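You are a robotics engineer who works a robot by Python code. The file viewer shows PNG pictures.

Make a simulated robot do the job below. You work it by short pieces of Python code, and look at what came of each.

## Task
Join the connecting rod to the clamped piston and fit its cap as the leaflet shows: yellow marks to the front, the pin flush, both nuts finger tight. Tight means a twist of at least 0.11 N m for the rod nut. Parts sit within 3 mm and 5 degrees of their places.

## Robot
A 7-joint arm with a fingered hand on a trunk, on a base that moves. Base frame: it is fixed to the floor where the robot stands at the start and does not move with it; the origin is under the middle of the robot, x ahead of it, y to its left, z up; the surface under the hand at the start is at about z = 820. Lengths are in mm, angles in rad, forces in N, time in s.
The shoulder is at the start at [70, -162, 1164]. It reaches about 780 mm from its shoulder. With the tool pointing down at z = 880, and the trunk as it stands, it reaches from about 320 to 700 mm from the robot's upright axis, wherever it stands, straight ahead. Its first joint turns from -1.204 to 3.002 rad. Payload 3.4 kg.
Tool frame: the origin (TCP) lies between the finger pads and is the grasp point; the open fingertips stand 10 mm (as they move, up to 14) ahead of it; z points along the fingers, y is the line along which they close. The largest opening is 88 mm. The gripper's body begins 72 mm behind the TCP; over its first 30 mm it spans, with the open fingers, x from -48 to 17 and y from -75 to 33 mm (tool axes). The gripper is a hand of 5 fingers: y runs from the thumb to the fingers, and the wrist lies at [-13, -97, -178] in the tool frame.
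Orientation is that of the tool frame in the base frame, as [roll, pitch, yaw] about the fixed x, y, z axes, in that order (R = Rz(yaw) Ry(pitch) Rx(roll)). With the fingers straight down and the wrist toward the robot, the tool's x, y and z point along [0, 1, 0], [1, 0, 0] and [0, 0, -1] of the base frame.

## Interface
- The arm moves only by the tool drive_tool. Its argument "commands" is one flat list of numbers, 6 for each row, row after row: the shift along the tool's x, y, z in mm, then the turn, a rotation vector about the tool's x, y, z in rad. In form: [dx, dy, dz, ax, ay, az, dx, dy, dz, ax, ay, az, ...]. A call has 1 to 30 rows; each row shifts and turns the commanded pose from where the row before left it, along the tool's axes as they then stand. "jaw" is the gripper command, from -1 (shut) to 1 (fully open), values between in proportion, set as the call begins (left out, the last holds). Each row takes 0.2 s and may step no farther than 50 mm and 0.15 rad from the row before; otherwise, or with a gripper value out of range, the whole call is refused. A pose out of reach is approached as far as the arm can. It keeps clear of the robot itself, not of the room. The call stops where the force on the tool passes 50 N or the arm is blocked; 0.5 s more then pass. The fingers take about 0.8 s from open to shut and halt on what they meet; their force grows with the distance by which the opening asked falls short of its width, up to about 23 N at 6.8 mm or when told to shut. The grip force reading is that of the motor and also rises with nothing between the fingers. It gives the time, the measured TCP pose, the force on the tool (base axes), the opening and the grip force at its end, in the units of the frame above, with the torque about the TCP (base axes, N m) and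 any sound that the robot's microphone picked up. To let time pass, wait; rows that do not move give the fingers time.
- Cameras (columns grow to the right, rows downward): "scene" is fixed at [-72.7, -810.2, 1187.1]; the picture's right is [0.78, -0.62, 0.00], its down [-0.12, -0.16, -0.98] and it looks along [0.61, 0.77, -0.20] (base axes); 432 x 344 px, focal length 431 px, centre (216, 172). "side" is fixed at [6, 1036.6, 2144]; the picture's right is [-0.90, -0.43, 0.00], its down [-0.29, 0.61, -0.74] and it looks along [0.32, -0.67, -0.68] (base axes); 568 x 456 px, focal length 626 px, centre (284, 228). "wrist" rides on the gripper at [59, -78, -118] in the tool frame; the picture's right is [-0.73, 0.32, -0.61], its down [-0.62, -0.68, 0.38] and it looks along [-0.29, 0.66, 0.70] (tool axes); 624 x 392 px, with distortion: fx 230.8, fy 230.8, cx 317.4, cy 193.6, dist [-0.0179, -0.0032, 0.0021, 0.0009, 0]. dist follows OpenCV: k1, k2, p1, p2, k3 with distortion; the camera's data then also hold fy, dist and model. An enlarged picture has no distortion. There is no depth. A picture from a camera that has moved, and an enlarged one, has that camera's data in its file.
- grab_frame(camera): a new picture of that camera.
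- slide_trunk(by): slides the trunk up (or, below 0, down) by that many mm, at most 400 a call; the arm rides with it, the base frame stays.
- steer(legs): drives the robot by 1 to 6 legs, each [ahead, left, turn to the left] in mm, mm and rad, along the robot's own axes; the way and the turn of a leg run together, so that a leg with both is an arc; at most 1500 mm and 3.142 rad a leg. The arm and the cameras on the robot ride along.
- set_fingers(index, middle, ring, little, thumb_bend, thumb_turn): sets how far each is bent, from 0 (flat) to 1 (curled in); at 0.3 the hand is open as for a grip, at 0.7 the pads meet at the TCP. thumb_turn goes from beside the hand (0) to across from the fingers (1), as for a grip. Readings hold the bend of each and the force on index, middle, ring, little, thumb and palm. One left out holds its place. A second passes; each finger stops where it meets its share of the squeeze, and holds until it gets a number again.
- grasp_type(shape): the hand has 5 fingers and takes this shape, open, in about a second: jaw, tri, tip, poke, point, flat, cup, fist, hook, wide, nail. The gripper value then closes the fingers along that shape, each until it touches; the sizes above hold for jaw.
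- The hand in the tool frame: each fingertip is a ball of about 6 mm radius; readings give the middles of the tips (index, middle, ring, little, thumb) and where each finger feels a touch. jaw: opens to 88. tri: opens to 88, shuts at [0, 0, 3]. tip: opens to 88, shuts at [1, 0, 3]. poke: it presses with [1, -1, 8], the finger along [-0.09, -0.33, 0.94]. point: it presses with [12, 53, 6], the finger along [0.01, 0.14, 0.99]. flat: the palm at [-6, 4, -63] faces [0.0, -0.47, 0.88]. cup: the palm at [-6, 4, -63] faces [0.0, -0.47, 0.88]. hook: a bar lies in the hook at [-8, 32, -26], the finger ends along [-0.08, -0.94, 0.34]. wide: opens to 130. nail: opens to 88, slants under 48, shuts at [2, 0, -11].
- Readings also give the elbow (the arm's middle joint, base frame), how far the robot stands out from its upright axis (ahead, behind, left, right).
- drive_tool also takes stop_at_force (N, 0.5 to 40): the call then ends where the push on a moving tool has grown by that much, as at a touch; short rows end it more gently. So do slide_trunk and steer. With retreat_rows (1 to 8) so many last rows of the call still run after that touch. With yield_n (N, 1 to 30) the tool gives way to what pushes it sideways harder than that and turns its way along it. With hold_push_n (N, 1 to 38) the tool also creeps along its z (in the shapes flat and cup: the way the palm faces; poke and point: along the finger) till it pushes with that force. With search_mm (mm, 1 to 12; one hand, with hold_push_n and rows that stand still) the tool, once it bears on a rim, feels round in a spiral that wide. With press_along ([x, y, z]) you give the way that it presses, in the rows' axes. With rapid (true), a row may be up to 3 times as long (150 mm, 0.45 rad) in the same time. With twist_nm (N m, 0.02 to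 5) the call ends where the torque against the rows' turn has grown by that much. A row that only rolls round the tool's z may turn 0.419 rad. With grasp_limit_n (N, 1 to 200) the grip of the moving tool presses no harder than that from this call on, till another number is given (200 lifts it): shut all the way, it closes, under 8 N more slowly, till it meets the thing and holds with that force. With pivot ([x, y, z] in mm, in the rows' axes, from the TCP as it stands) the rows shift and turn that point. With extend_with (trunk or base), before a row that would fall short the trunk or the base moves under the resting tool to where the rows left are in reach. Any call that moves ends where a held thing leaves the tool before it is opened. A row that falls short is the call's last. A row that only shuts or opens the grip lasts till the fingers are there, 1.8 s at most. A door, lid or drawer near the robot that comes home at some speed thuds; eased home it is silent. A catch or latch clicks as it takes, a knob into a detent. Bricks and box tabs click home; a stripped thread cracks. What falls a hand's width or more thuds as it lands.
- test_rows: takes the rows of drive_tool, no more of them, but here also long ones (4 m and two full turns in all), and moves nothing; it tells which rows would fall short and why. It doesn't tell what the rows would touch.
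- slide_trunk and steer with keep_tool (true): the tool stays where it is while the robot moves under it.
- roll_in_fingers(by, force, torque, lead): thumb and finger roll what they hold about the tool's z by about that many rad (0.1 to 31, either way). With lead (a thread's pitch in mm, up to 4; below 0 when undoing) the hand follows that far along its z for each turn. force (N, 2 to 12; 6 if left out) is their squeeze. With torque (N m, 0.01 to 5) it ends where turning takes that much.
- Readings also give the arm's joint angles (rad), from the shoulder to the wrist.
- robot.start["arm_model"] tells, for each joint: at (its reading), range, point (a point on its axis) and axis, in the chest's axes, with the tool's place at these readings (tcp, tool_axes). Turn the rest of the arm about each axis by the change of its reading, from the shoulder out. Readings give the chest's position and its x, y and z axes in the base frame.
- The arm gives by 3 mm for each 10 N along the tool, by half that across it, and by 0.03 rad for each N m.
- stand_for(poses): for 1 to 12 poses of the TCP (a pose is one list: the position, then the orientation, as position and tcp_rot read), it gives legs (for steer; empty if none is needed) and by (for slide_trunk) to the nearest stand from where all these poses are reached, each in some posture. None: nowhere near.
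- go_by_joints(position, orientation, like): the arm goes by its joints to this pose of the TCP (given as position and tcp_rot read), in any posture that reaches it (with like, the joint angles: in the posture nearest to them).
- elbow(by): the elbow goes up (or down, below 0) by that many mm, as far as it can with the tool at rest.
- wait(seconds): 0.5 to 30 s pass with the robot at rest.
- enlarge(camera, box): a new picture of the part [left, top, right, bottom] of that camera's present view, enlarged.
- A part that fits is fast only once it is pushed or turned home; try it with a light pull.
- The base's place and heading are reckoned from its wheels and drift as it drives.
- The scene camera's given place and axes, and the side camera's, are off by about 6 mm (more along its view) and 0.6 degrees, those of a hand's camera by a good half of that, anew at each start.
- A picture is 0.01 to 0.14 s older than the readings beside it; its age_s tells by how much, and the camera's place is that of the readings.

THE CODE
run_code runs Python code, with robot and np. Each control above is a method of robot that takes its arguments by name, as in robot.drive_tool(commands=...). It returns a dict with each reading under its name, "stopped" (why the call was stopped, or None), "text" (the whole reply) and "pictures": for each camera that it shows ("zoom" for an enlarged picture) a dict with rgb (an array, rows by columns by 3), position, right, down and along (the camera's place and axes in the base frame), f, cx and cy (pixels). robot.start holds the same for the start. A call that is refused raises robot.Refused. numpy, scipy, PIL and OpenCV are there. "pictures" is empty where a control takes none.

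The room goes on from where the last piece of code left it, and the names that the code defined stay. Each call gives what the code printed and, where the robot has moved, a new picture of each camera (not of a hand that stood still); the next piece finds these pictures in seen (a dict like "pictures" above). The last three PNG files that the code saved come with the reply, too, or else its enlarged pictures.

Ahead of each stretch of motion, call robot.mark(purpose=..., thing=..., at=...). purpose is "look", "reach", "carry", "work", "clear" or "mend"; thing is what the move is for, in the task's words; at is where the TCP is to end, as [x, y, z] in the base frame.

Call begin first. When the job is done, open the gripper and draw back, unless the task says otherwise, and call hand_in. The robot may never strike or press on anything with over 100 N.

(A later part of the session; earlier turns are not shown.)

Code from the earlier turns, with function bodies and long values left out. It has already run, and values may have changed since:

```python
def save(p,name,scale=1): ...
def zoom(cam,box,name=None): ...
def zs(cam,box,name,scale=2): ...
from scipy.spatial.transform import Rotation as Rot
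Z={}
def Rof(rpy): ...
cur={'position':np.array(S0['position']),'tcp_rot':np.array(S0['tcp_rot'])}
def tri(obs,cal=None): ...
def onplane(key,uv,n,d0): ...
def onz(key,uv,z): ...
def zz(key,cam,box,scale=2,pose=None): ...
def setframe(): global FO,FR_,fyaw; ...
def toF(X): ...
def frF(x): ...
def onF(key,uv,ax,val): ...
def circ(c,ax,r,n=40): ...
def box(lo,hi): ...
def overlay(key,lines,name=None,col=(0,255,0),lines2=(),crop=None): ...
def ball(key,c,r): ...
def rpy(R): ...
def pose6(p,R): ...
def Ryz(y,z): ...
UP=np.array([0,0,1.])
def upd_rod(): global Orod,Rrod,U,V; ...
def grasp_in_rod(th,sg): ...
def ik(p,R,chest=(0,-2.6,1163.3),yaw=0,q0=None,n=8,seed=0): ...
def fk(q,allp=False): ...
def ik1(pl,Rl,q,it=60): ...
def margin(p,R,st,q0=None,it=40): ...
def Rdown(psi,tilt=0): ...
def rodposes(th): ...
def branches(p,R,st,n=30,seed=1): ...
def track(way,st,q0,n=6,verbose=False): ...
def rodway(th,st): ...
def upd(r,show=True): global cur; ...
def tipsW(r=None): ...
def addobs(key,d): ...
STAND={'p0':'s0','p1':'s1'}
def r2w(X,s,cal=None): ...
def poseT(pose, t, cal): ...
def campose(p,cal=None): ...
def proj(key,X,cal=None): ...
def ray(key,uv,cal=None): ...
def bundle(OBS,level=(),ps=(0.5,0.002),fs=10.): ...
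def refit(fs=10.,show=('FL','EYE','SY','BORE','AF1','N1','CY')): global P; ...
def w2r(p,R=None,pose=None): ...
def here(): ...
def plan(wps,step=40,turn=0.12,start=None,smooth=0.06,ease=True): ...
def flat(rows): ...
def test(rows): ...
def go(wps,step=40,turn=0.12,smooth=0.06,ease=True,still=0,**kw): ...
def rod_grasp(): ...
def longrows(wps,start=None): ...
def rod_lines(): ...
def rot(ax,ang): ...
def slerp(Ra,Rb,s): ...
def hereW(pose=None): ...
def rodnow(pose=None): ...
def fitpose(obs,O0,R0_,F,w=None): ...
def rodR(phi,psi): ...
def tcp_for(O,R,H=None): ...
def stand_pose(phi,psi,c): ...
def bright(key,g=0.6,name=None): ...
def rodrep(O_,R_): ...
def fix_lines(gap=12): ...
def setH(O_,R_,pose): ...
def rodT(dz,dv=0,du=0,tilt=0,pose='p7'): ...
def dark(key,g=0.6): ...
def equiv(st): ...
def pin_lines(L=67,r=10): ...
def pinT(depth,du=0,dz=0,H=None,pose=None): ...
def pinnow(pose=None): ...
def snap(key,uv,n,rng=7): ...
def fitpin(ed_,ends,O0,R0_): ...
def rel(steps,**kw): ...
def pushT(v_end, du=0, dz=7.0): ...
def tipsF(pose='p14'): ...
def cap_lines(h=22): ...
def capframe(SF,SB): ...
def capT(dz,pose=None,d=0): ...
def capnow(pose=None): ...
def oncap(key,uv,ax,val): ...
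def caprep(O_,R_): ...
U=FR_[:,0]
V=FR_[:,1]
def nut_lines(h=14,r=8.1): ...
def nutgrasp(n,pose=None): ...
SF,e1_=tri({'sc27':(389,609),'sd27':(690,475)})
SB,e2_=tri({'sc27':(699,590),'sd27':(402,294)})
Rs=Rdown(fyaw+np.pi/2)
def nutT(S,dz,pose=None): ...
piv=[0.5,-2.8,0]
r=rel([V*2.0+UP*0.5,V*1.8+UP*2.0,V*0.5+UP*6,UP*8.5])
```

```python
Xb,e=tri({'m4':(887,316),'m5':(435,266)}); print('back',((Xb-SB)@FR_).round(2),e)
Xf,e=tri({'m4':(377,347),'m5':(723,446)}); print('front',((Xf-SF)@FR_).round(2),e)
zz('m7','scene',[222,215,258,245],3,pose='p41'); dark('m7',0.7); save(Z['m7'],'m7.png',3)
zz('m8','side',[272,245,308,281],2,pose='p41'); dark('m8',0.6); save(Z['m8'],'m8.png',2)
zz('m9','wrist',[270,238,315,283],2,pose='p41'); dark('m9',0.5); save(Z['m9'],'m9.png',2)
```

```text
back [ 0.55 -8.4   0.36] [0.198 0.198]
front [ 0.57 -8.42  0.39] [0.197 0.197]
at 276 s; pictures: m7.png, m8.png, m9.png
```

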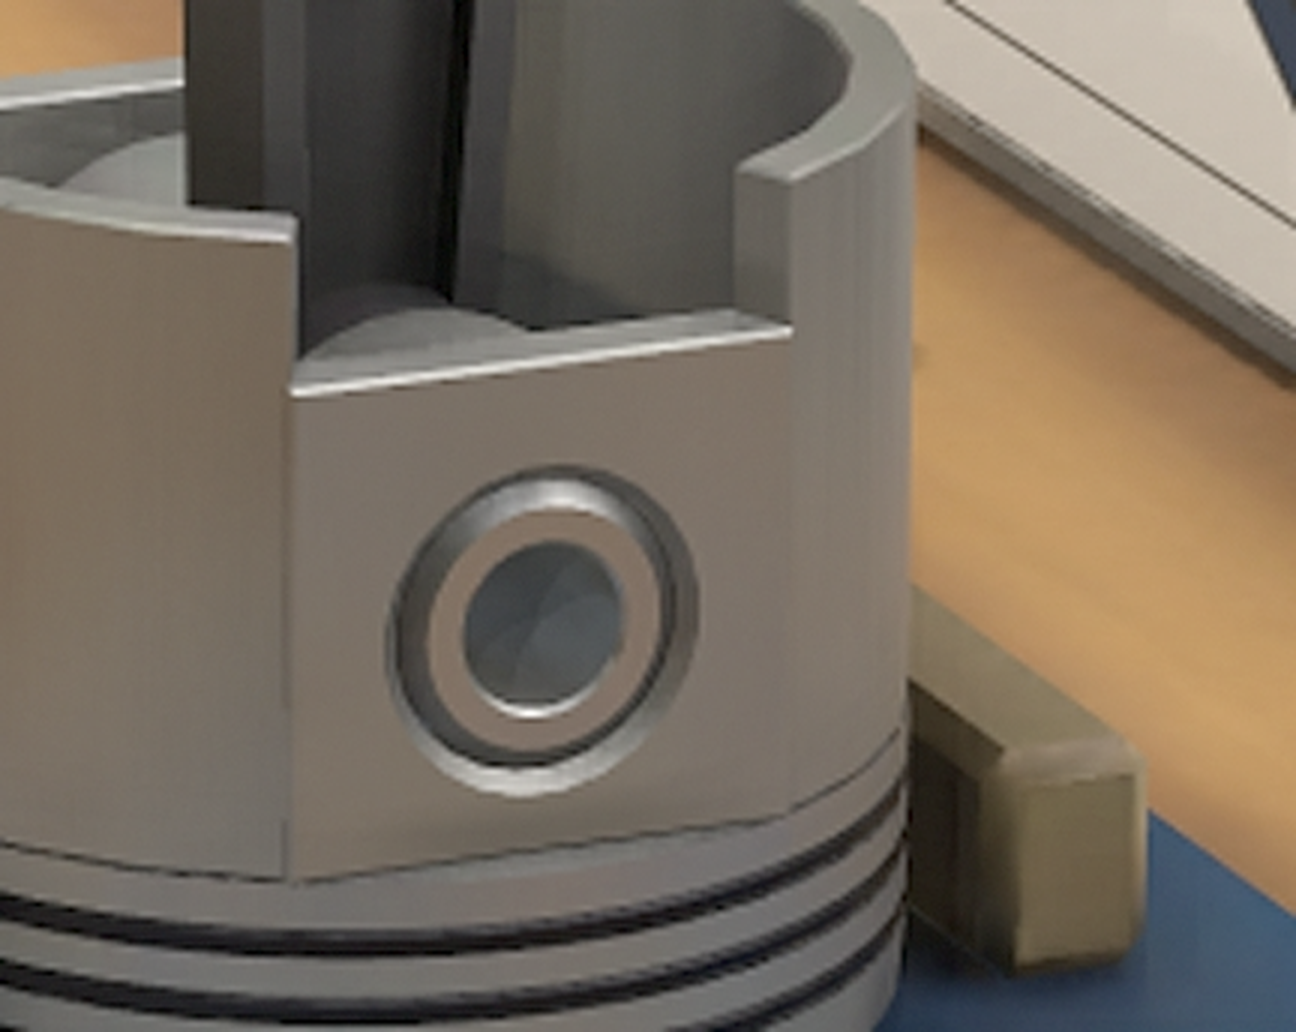

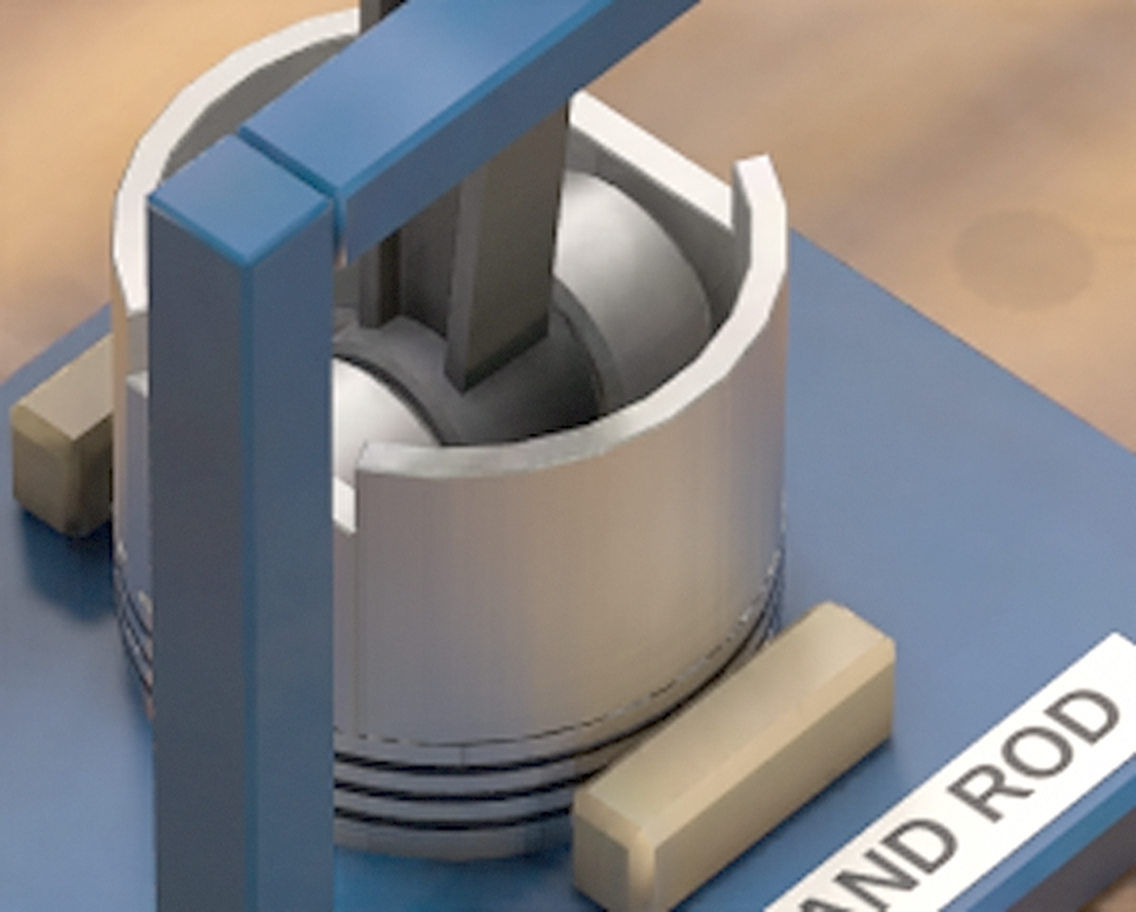

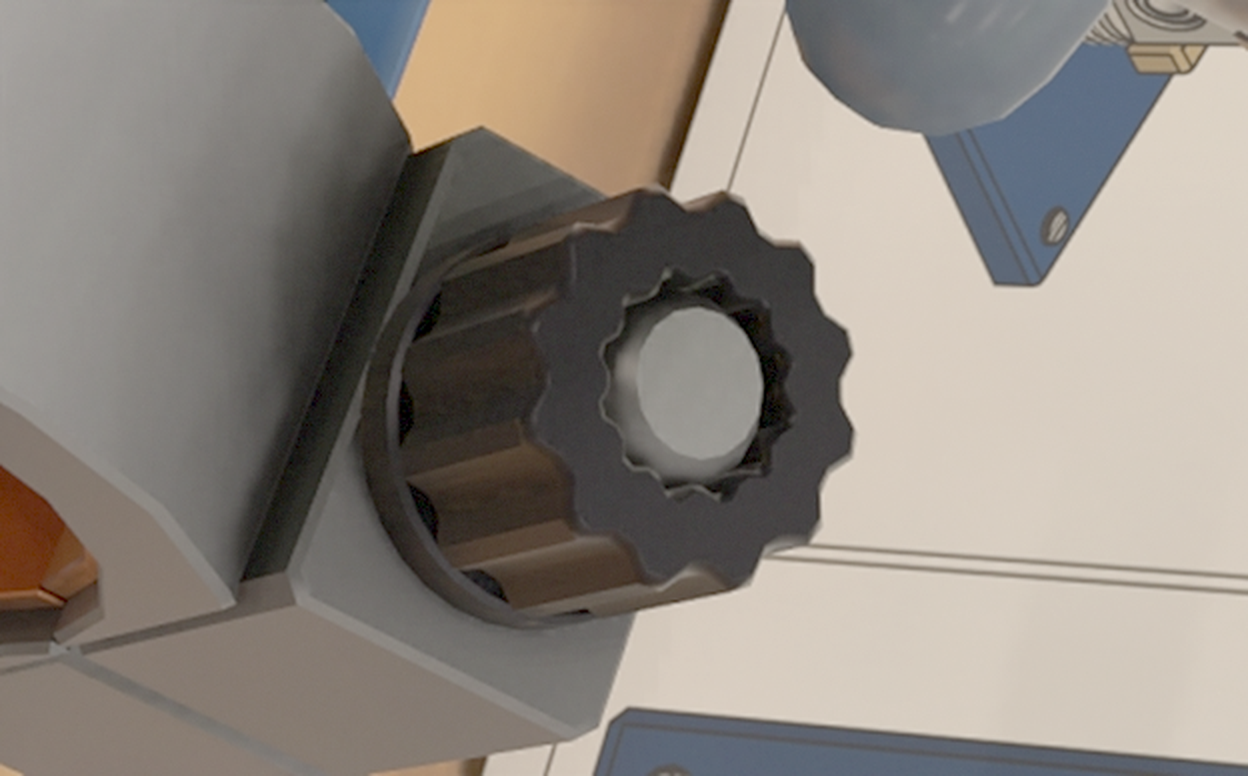

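```python
def onplane(key,uv,X0,n=UP):
    C,d=ray(key,uv); t=((X0-C)@n)/(d@n); return C+t*d
def phase(key,pts,z,n=UP):
    Xs=np.array([onplane(key,p,np.array([SB[0],SB[1],z]),n) for p in pts]); q=(Xs-SB)@FR_
    A=np.c_[2*q[:,0],2*q[:,1],np.ones(len(q))]; s=np.linalg.lstsq(A,q[:,0]**2+q[:,1]**2,rcond=None)[0]
    c=s[:2]; R=np.sqrt(s[2]+c@c); a=np.arctan2(q[:,1]-c[1],q[:,0]-c[0])
    m=np.exp(12j*a).mean(); return c.round(2),round(R,2),round(np.degrees(np.angle(m)/12),1),round(abs(m),2)
T={'n37w':[(634,213),(700,210),(772,252),(826,325),(848,420),(830,500),(578,438),(560,350),(578,262)],
'n38w':[(612,222),(680,208),(813,305),(845,395),(588,455),(562,365),(566,280)],
'n39w':[(620,230),(685,224),(755,260),(809,330),(835,425),(820,510),(774,563),(565,450),(547,365),(563,278)],
'm9':[(652,190),(733,196),(806,247),(851,348),(853,440),(814,537),(743,585),(655,583),(577,527),(530,420),(533,325),(574,233)]}
for k,v in T.items(): print(k,phase(k,v,1032.3))
```

```text
n37w (array([ 1.7 , -0.83]), np.float64(7.91), np.float64(14.1), np.float64(0.96))
n38w (array([2.77, 0.73]), np.float64(7.88), np.float64(4.9), np.float64(0.95))
n39w (array([ 0.86, -0.6 ]), np.float64(7.93), np.float64(5.1), np.float64(0.95))
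m9 (array([ 2.27, -6.95]), np.float64(8.06), np.float64(6.2), np.float64(0.97))
at 276 s; pictures: none, as the robot has not moved
```

```python
Rt=Rot.from_rotvec(UP*0.04).as_matrix()@Rs
Nn=np.array([569.3,-112.0,0])+U*0.5-V*7.2
def tcp_for(N,R,off,z): 
    p=N-R@np.array([off[0],off[1],0.]); p[2]=z; return p
pa=tcp_for(Nn,Rt,(1.5,-1.0),1046); pb=tcp_for(Nn,Rt,(1.5,-1.0),1028.7)
print(pa,pb,here()[0])
rows,path=plan([(pa,Rt)],4,0.05,smooth=0.0); print(np.round(rows,3))
```

```text
[ 569.272 -118.446 1046.   ] [ 569.272 -118.446 1028.7  ] [ 572.5 -103.5 1047. ]
[[-0.316 -1.459  0.083  0.001 -0.001 -0.015]
 [-0.552 -2.744  0.159  0.002 -0.002 -0.028]
 [-0.633 -3.677  0.219  0.002 -0.002 -0.037]
 [-0.495 -3.697  0.228  0.002 -0.002 -0.037]
 [-0.232 -2.413  0.153  0.001 -0.001 -0.024]
 [-0.08  -1.116  0.072  0.001 -0.001 -0.011]]
at 276 s; pictures: none, as the robot has not moved
```

```python
robot.mark(purpose='mend',thing='connecting rod',at=pb.round(0).tolist())
r=go([(pa,Rt),(pb,Rt)],step=4.5,turn=0.05,smooth=0.05,jaw=-0.39,stop_at_force=4)
print(cur['finger forces'],cur['fingertips'])
STAND['p42']='s2'
zz('n42d','side',[264,195,294,222],2,pose='p42'); dark('n42d'); save(Z['n42d'],'n42d.png',2)
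zz('n42s','scene',[228,138,262,168],3,pose='p42'); dark('n42s'); save(Z['n42s'],'n42s.png',3)
zz('n42w','wrist',[285,210,335,260],2,pose='p42'); dark('n42w',0.5); save(Z['n42w'],'n42w.png',2)
```

```text
{'stopped': None, 'clock': 277.9, 'position': [568.7, -117.6, 1030.4], 'tcp_rot': [3.14, 0.002, 2.867], 'force': [0.6, -0.5, 0.7], 'wrist_torque': [-0.01, 0.0, 0.0], 'gripper_width': 26.6, 'finger_force': 0.0}
err [-0.6  0.8  1.7] [ 1. -2. -1.] q [1.958, 0.377, -2.086, 1.333, -0.675, 0.801, 2.368]
[0.0, 0.1, 0.1, 0.1, 0.0, 0.1] [[-0.5, 19.0, 3.8], [-7.3, -3.2, -40.0], [-21.2, -5.5, -46.3], [-30.3, -6.5, -51.1], [0.1, -20.1, 2.0]]
at 278 s; pictures: scene, wrist, side, n42d.png, n42s.png, n42w.png
```

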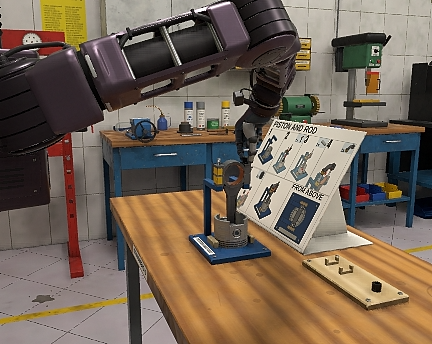

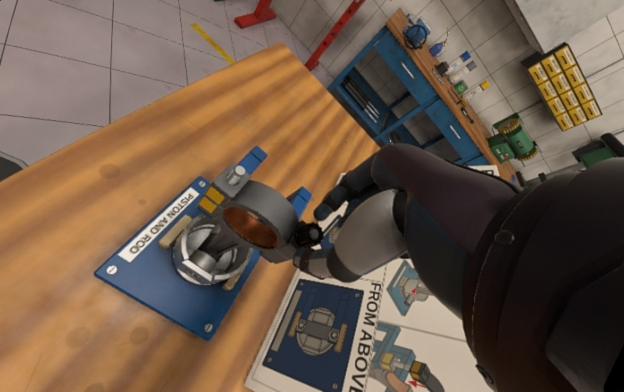

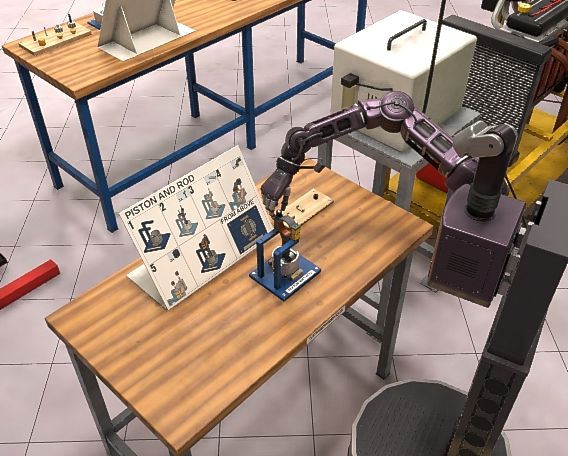

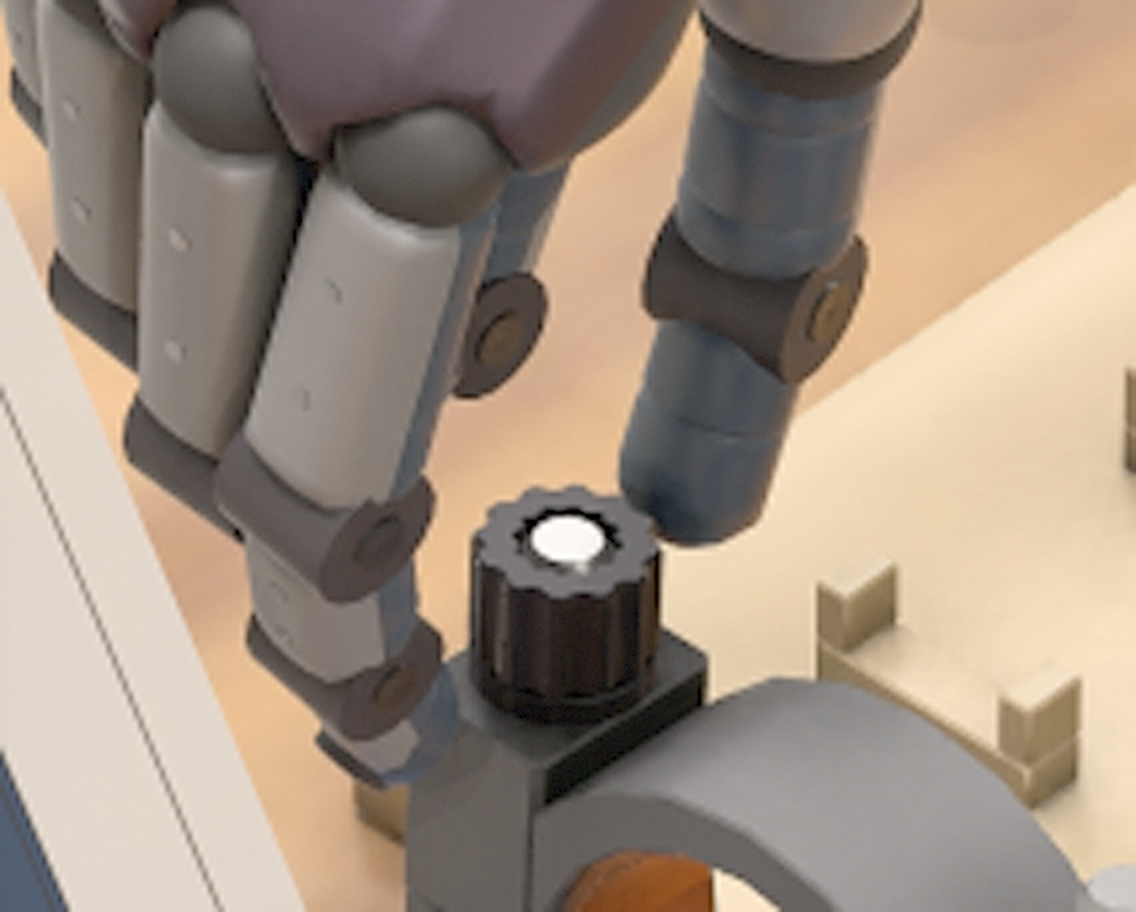

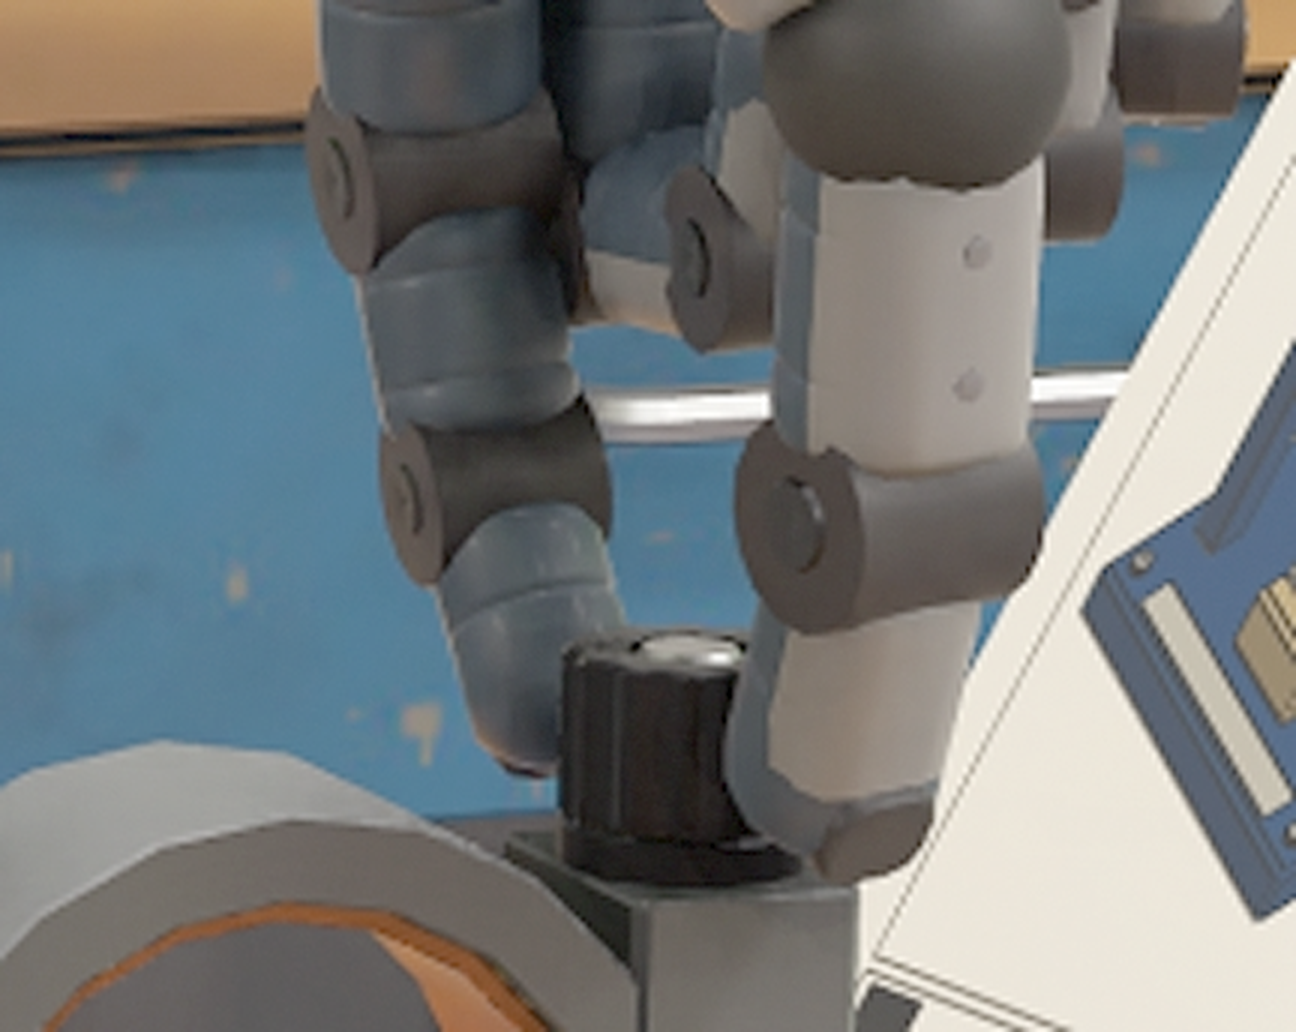

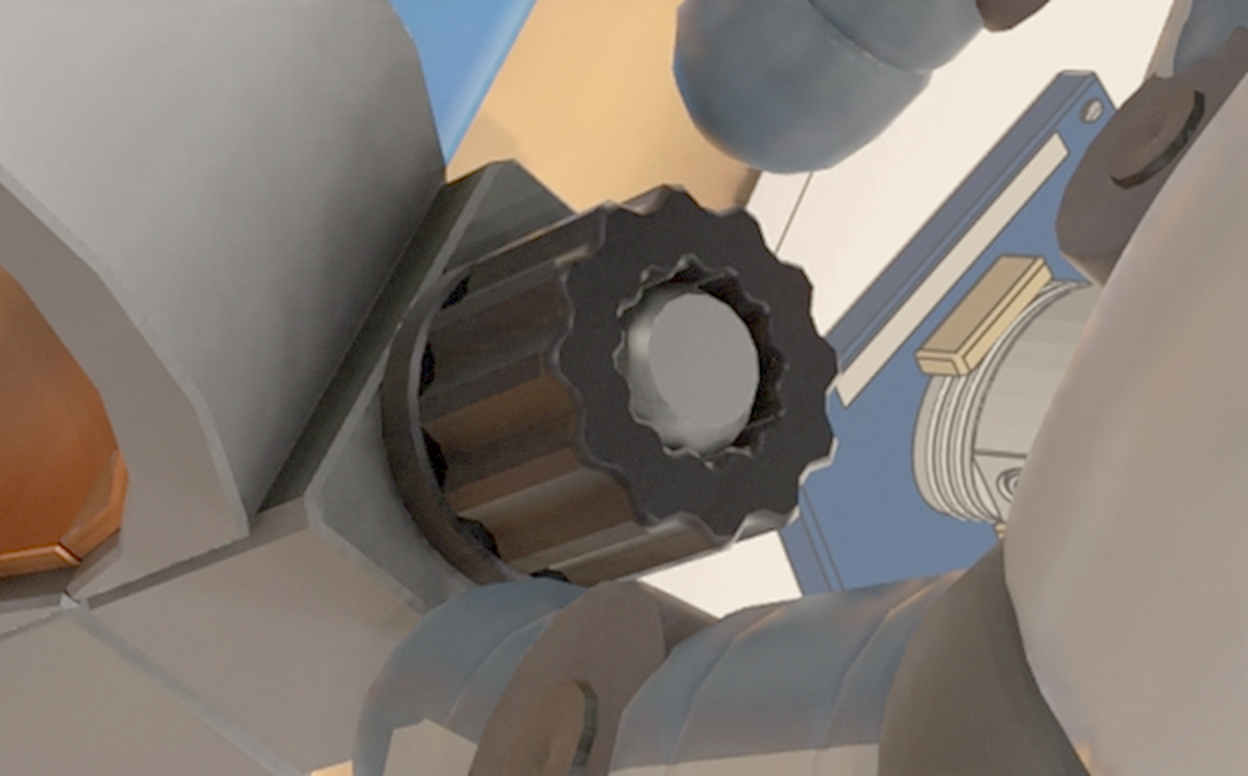

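```python
def intool(key,uv,zt):
    p=Z[key]; pp,R=p['tcp']
    C=R.T@(np.array(p['position'])-pp); Rc=R.T@np.c_[p['right'],p['down'],p['along']]
    d=Rc@np.array([(uv[0]/p['scale']-p['cx'])/p['f'],(uv[1]/p['scale']-p['cy'])/p['f'],1])
    return C+d*(zt-C[2])/d[2]
for k,uv,zt in [('n37w',(712,380),-3.0),('n38w',(711,378),-3.0),('n39w',(700,391),-3.0),('n42w',(705,362),-2.7)]:
    print(k,intool(k,uv,zt).round(2),intool(k,uv,zt-1).round(2))
X,e=tri({'n42s':(690,650),'n42d':(568,538)}); print(((X-SB)@FR_).round(2),e)
```

```text
n37w [-0.57  1.49 -3.  ] [-0.05  0.8  -4.  ]
n38w [ 0.75  4.11 -3.  ] [ 1.26  3.41 -4.  ]
n39w [ 1.27  0.92 -3.  ] [ 1.78  0.24 -4.  ]
n42w [-0.13  2.21 -2.7 ] [ 0.37  1.5  -3.7 ]
[ 0.49 -8.41  0.29] [0.218 0.218]
at 278 s; pictures: none, as the robot has not moved
```

```python
def intool(key,uv,zt):
    p=Z[key]; pp,R=p['tcp']
    C=np.array([59,-78,-118.]); Rc=R.T@np.c_[p['right'],p['down'],p['along']]
    d=Rc@np.array([(uv[0]/p['scale']-p['cx'])/p['f'],(uv[1]/p['scale']-p['cy'])/p['f'],1])
    return C+d*(zt-C[2])/d[2]
ref=intool('n38w',(711,378),-3.0)-np.array([0.6,-2.9,-3.0])
for k,uv,zt in [('n37w',(712,380),-3.0),('n38w',(711,378),-3.0),('n39w',(700,391),-3.0),('n42w',(705,362),-2.7)]:
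    p=Z[k]; R=p['tcp'][1]
    print(k,(intool(k,uv,zt)-ref).round(2),(R.T@np.c_[p['right'],p['down'],p['along']]).round(3).ravel(),(R.T@(np.array(p['position'])-p['tcp'][0])).round(1))
```

```text
n37w [ 0.51 -2.87 -3.  ] [-0.726 -0.624 -0.289  0.323 -0.681  0.657 -0.607  0.383  0.696] [  58.3  -78.2 -117.7]
n38w [ 0.6 -2.9 -3. ] [-0.726 -0.624 -0.289  0.324 -0.681  0.657 -0.607  0.383  0.696] [  60.1  -76.4 -118.9]
n39w [ 0.9  -3.97 -3.  ] [-0.728 -0.622 -0.29   0.322 -0.683  0.656 -0.606  0.384  0.697] [  60.1  -78.1 -118.3]
n42w [ 1.08 -1.77 -2.7 ] [-0.726 -0.624 -0.288  0.323 -0.68   0.659 -0.607  0.385  0.695] [  58.2  -78.6 -117.7]
at 278 s; pictures: none, as the robot has not moved
```

```python
r=rel([-UP*0.7+U*0.3,-UP*0.6+U*0.2,np.zeros(3),np.zeros(3),np.zeros(3),np.zeros(3)],jaw=-1,grasp_limit_n=8)
print(cur['fingertips'],cur['touch'])
if min(cur['finger forces'][0],cur['finger forces'][4])>3:
    r=rel([V*0.8,V*1.4,V*1.8,V*1.8,V*1.5,V*0.9-U*0.3,V*0.4-U*0.2,np.zeros(3),np.zeros(3),np.zeros(3)],stop_at_force=7)
    print(cur['fingertips'],cur['touch'])
STAND['p43']='s2'
zz('n43d','side',[262,195,312,250],2,pose='p43'); dark('n43d'); save(Z['n43d'],'n43d.png',2)
zz('n43s','scene',[205,140,262,195],3,pose='p43'); dark('n43s'); save(Z['n43s'],'n43s.png',3)
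zz('n43w','wrist',[285,210,335,260],2,pose='p43'); dark('n43w',0.5); save(Z['n43w'],'n43w.png',2)
print(proj('n43d',np.array([SB,SF])),proj('n43s',np.array([SB,SF])))
```

```text
{'stopped': None, 'clock': 280.1, 'position': [568.7, -118.8, 1030.1], 'tcp_rot': [3.14, 0.002, 2.867], 'force': [2.5, -0.6, 1.0], 'wrist_torque': [0.0, -0.04, -0.04], 'gripper_width': 11.2, 'finger_force': 7.8}
mean [2.11, 0.08, 0.81] ff [8.4, 0.0, 0.1, 0.0, 7.7, 0.0]
[[0.6, 9.9, 2.6], [-7.4, -2.6, -47.4], [-20.2, -3.8, -52.9], [-30.3, -6.3, -59.4], [0.0, -14.1, 2.6]] [[0.9, 6.2, 4.5], None, None, None, [0.8, -10.5, 1.5]]
{'stopped': None, 'clock': 282.3, 'position': [572.1, -111.6, 1029.4], 'tcp_rot': [3.14, 0.002, 2.867], 'force': [0.9, -2.1, 0.6], 'wrist_torque': [0.01, -0.02, 0.0], 'gripper_width': 9.5, 'finger_force': 8.0}
mean [0.59, -1.56, 1.37] ff [6.5, 0.0, 0.0, 0.0, 8.1, 0.1]
[[0.5, 9.4, 3.1], [-7.8, -0.9, -50.2], [-20.7, -3.8, -54.7], [-30.4, -5.1, -58.6], [0.5, -14.1, 2.9]] [[0.9, 4.5, 3.2], None, None, None, [1.0, -9.2, 3.5]]
[[402.342 294.869]
 [690.534 476.168]] [[854.05  307.618]
 [347.153 338.411]]
at 282 s; pictures: scene, wrist, side, n43d.png, n43s.png, n43w.png
```

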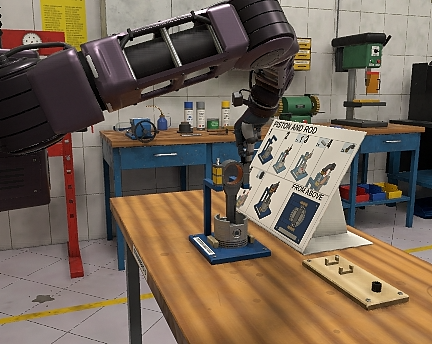

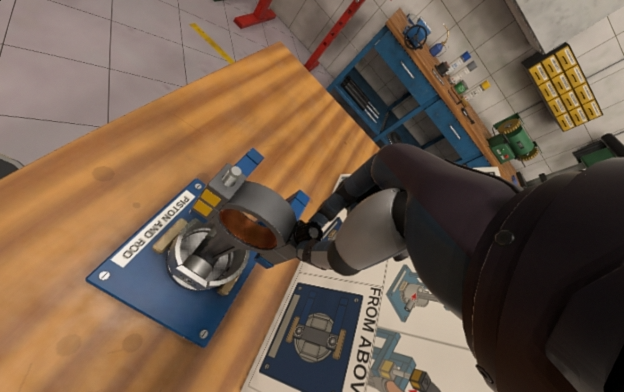

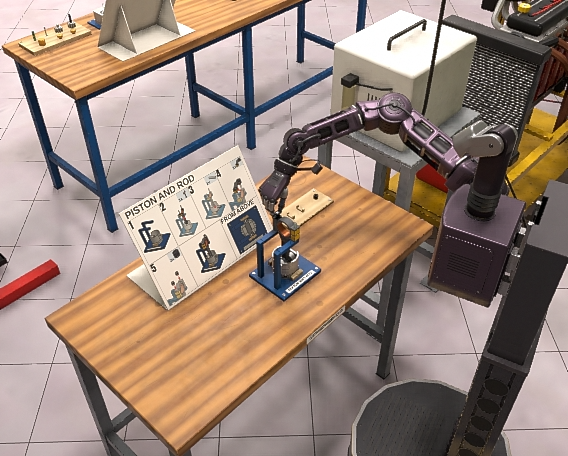

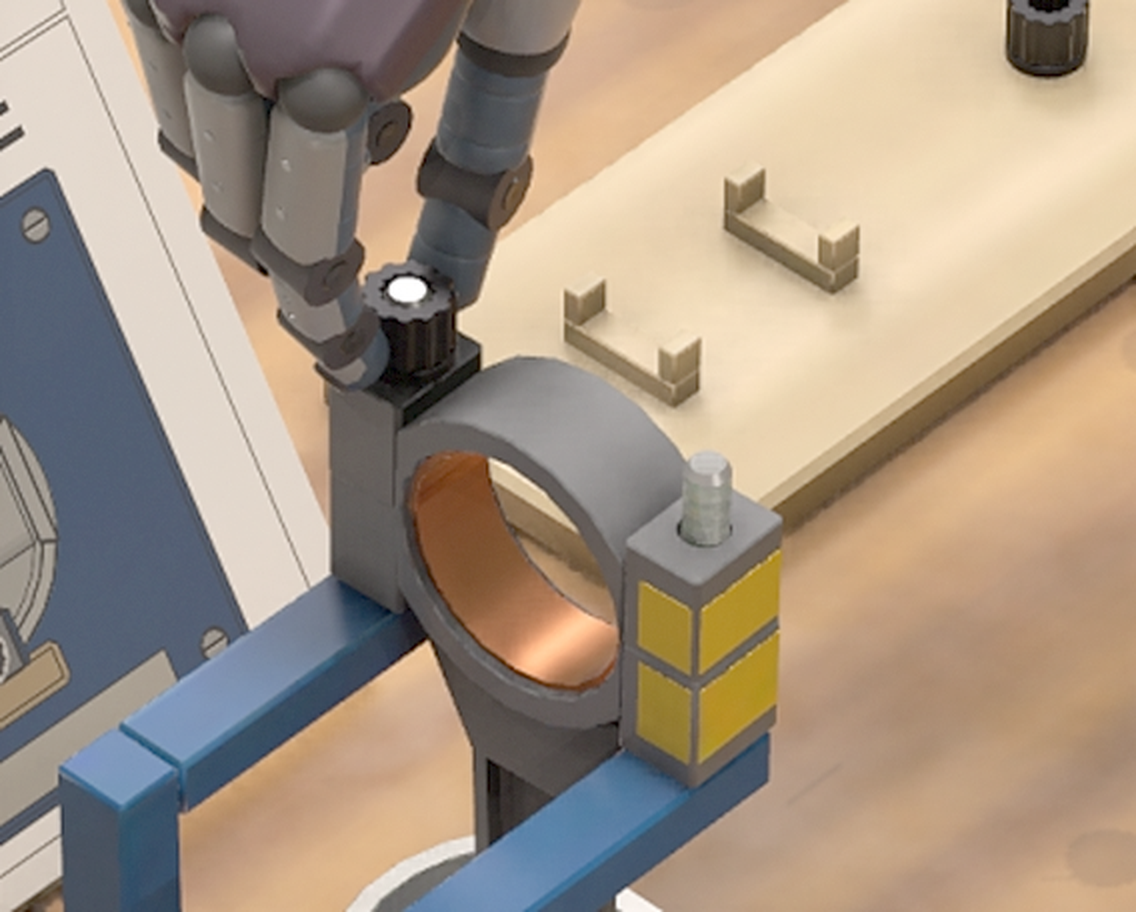

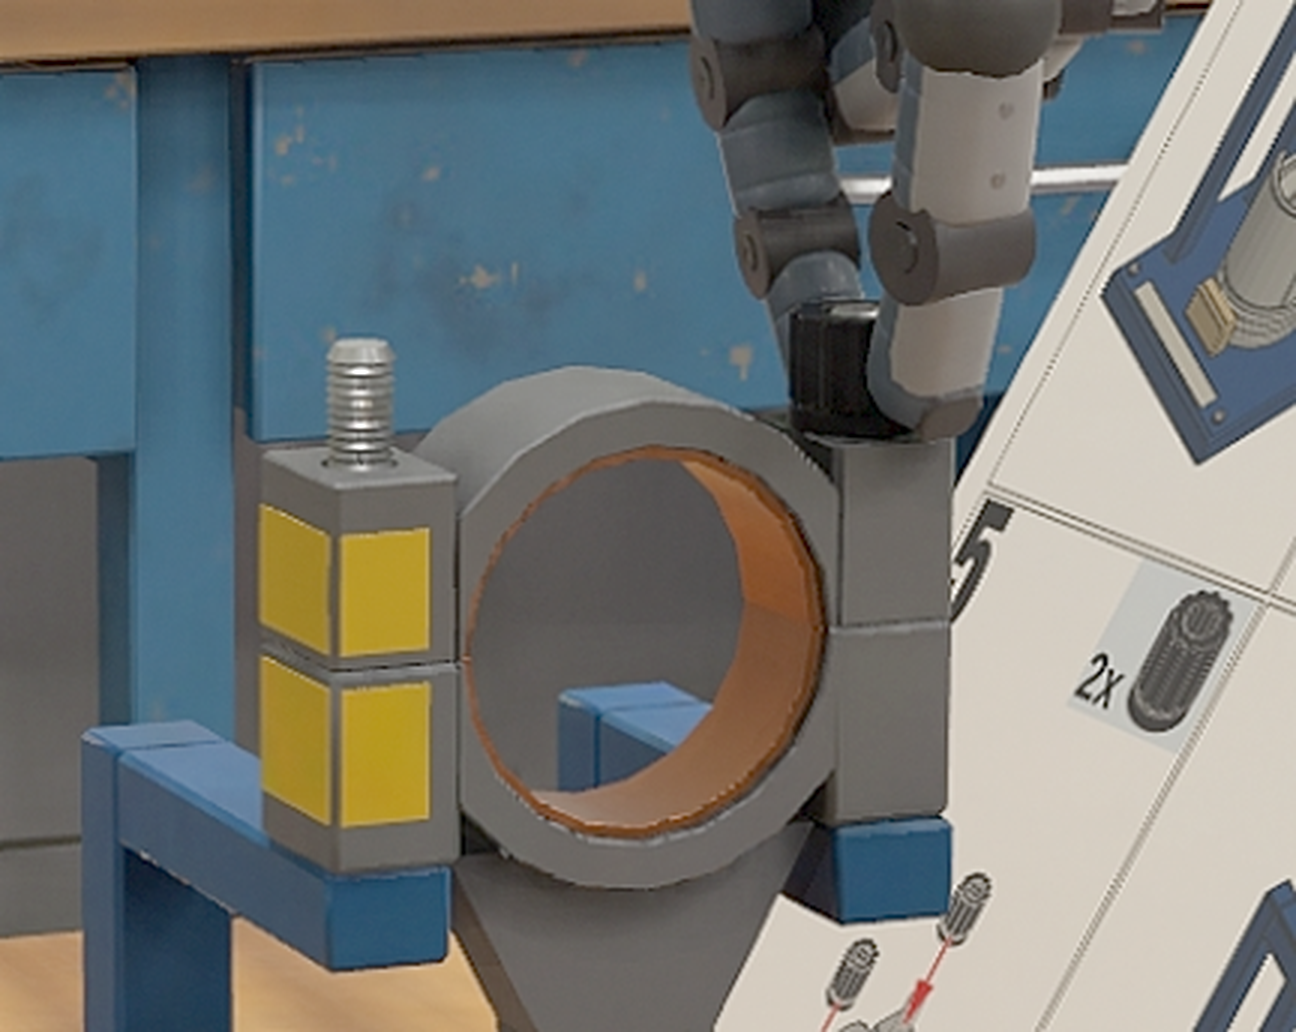

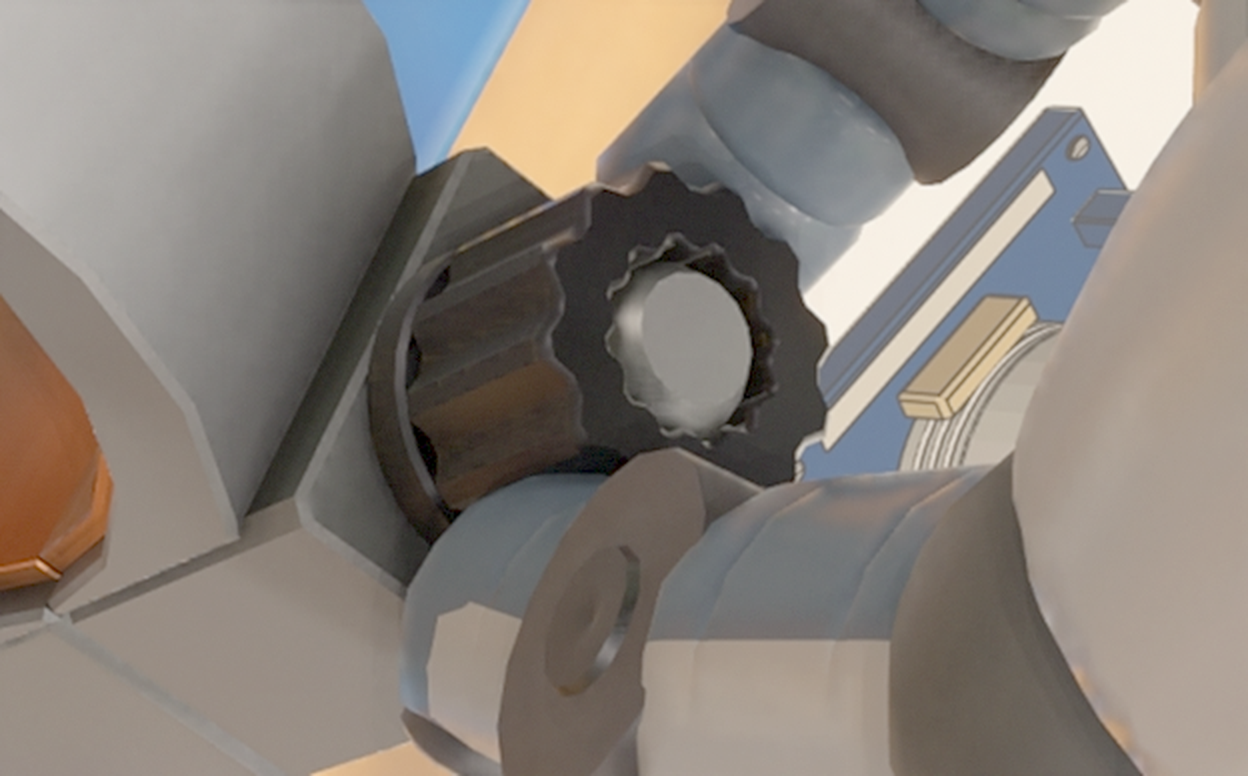

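```python
X,e=tri({'n43s':(359,343),'n43d':(709,460)}); print('front',((X-SF)@FR_).round(2),e)
X,e=tri({'n43s':(857,308),'n43d':(407,290)}); print('back',((X-SB)@FR_).round(2),e)
print((intool('n43w',(697,350),-3.5)-ref).round(2))
zz('n43d2','side',[268,205,288,221],2,pose='p43'); dark('n43d2',0.5); save(Z['n43d2'],'n43d2.png',2)
zz('n43s2','scene',[237,151,257,167],3,pose='p43'); dark('n43s2',0.5); save(Z['n43s2'],'n43s2.png',3)
zz('n43w2','wrist',[280,225,320,265],2,pose='p43'); dark('n43w2',0.5); save(Z['n43w2'],'n43w2.png',2)
```

```text
front [-0.06 -4.44  0.31] [0.242 0.242]
back [-0.04 -1.12  0.21] [0.123 0.123]
[ 1.92 -2.19 -3.5 ]
at 282 s; pictures: n43d2.png, n43s2.png, n43w2.png
```

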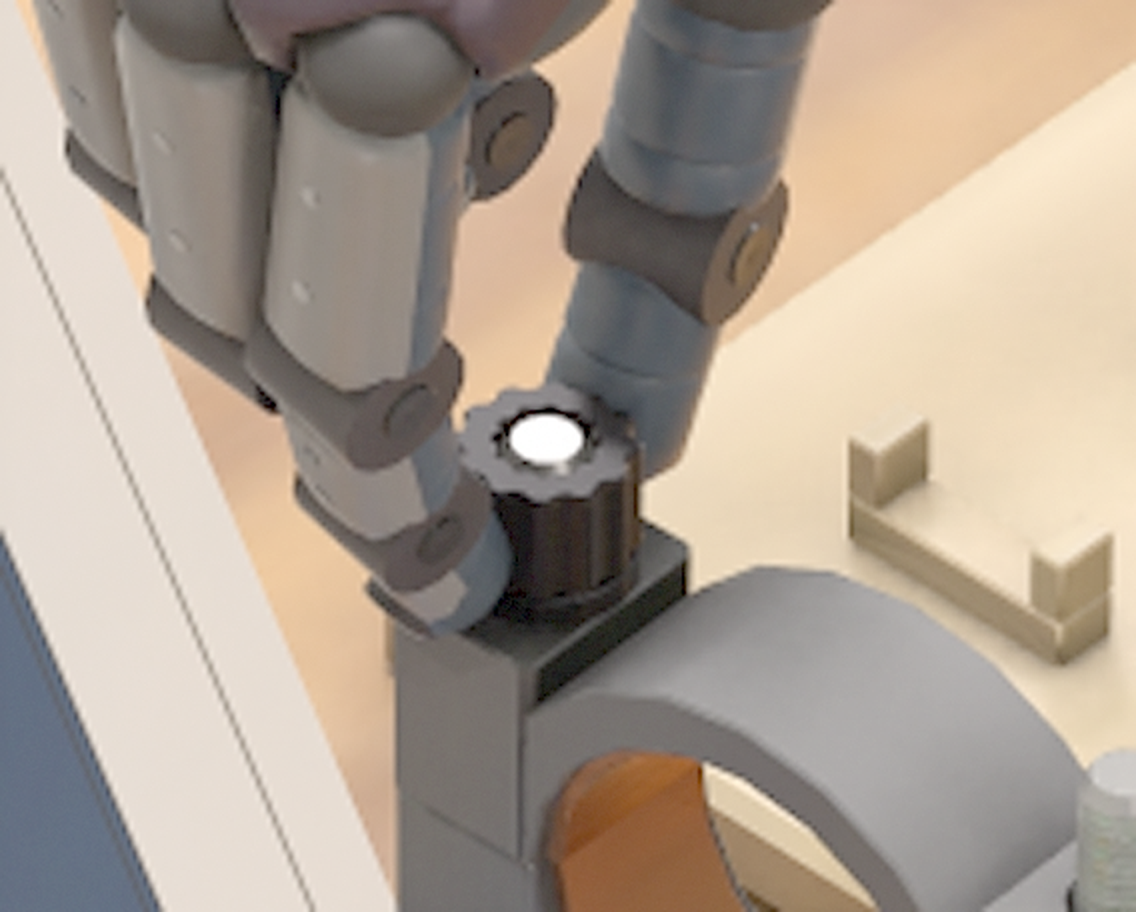

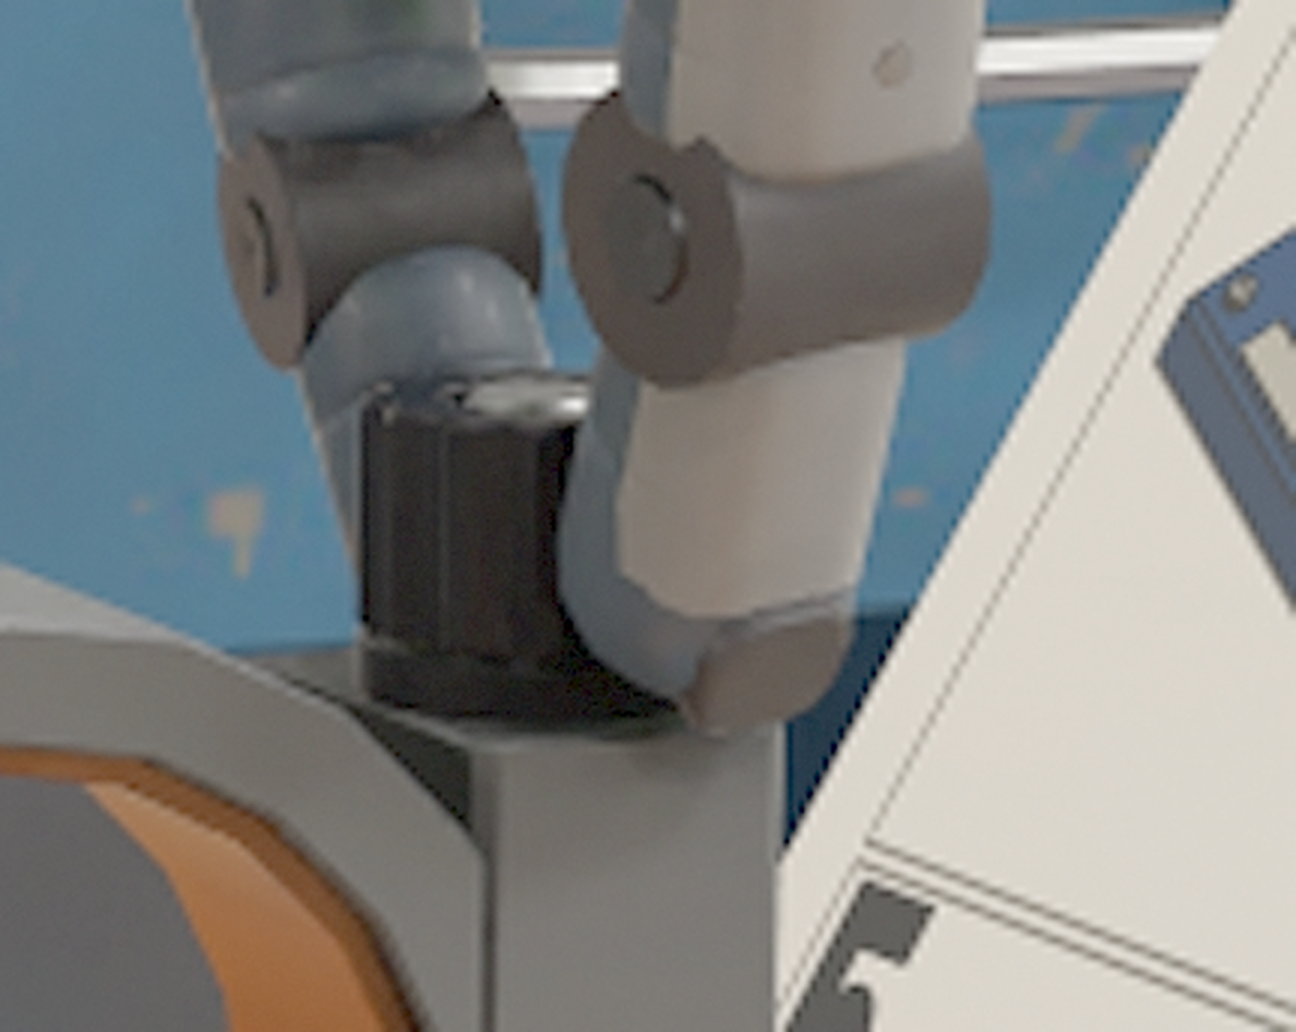

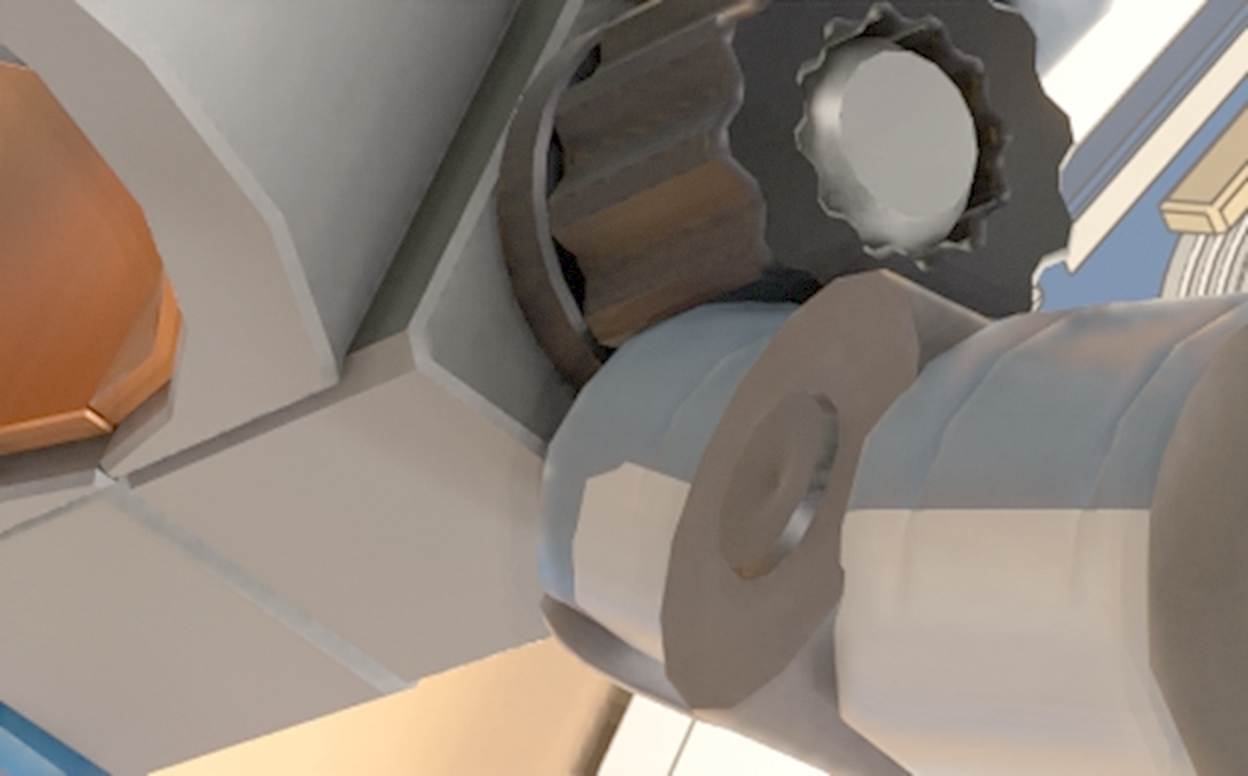

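```python
robot.mark(purpose='work',thing='rod nut',at=[572,-111,1029])
piv=[1.9,-2.3,0]
def tq(n=3):
    a=[cur['wrist_torque'][2]]
    for i in range(n):
        upd(robot.wait(seconds=0.5),show=False); a.append(cur['wrist_torque'][2])
    print('Tz',a,'mean %.3f'%np.mean(a),'F',cur.get('mean force'),'yaw',cur['tcp_rot'][2],'ff',cur['finger forces'][0],cur['finger forces'][4],'tips',cur['fingertips'][0],cur['fingertips'][4],'touch',cur['touch'][0],cur['touch'][4])
    return np.mean(a)
r=upd(robot.drive_tool(commands=[0,0,0,0,0,0]*3+[0,0,0,0,0,0.02]*9,jaw=-1,grasp_limit_n=17,twist_nm=0.10,pivot=piv))
tq(3)
STAND['p44']='s2'
zz('n44d','side',[262,195,312,250],2,pose='p44'); dark('n44d'); save(Z['n44d'],'n44d.png',2)
zz('n44w','wrist',[285,210,335,260],2,pose='p44'); dark('n44w',0.5); save(Z['n44w'],'n44w.png',2)
```

```text
{'stopped': None, 'clock': 285.0, 'position': [572.9, -111.1, 1028.7], 'tcp_rot': [3.137, 0.003, 2.689], 'force': [4.2, -2.3, 0.7], 'wrist_torque': [0.04, 0.0, 0.07], 'gripper_width': 8.1, 'finger_force': 16.8}
Tz [0.07, 0.08, 0.07, 0.09] mean 0.078 F [6.02, -3.58, 0.49] yaw 2.688 ff 15.1 15.9 tips [1.2, 8.0, 3.4] [1.9, -11.5, 1.8] touch [2.1, 5.9, 2.5] [4.0, -7.6, 1.9]
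at 287 s; pictures: scene, wrist, side, n44d.png, n44w.png
```

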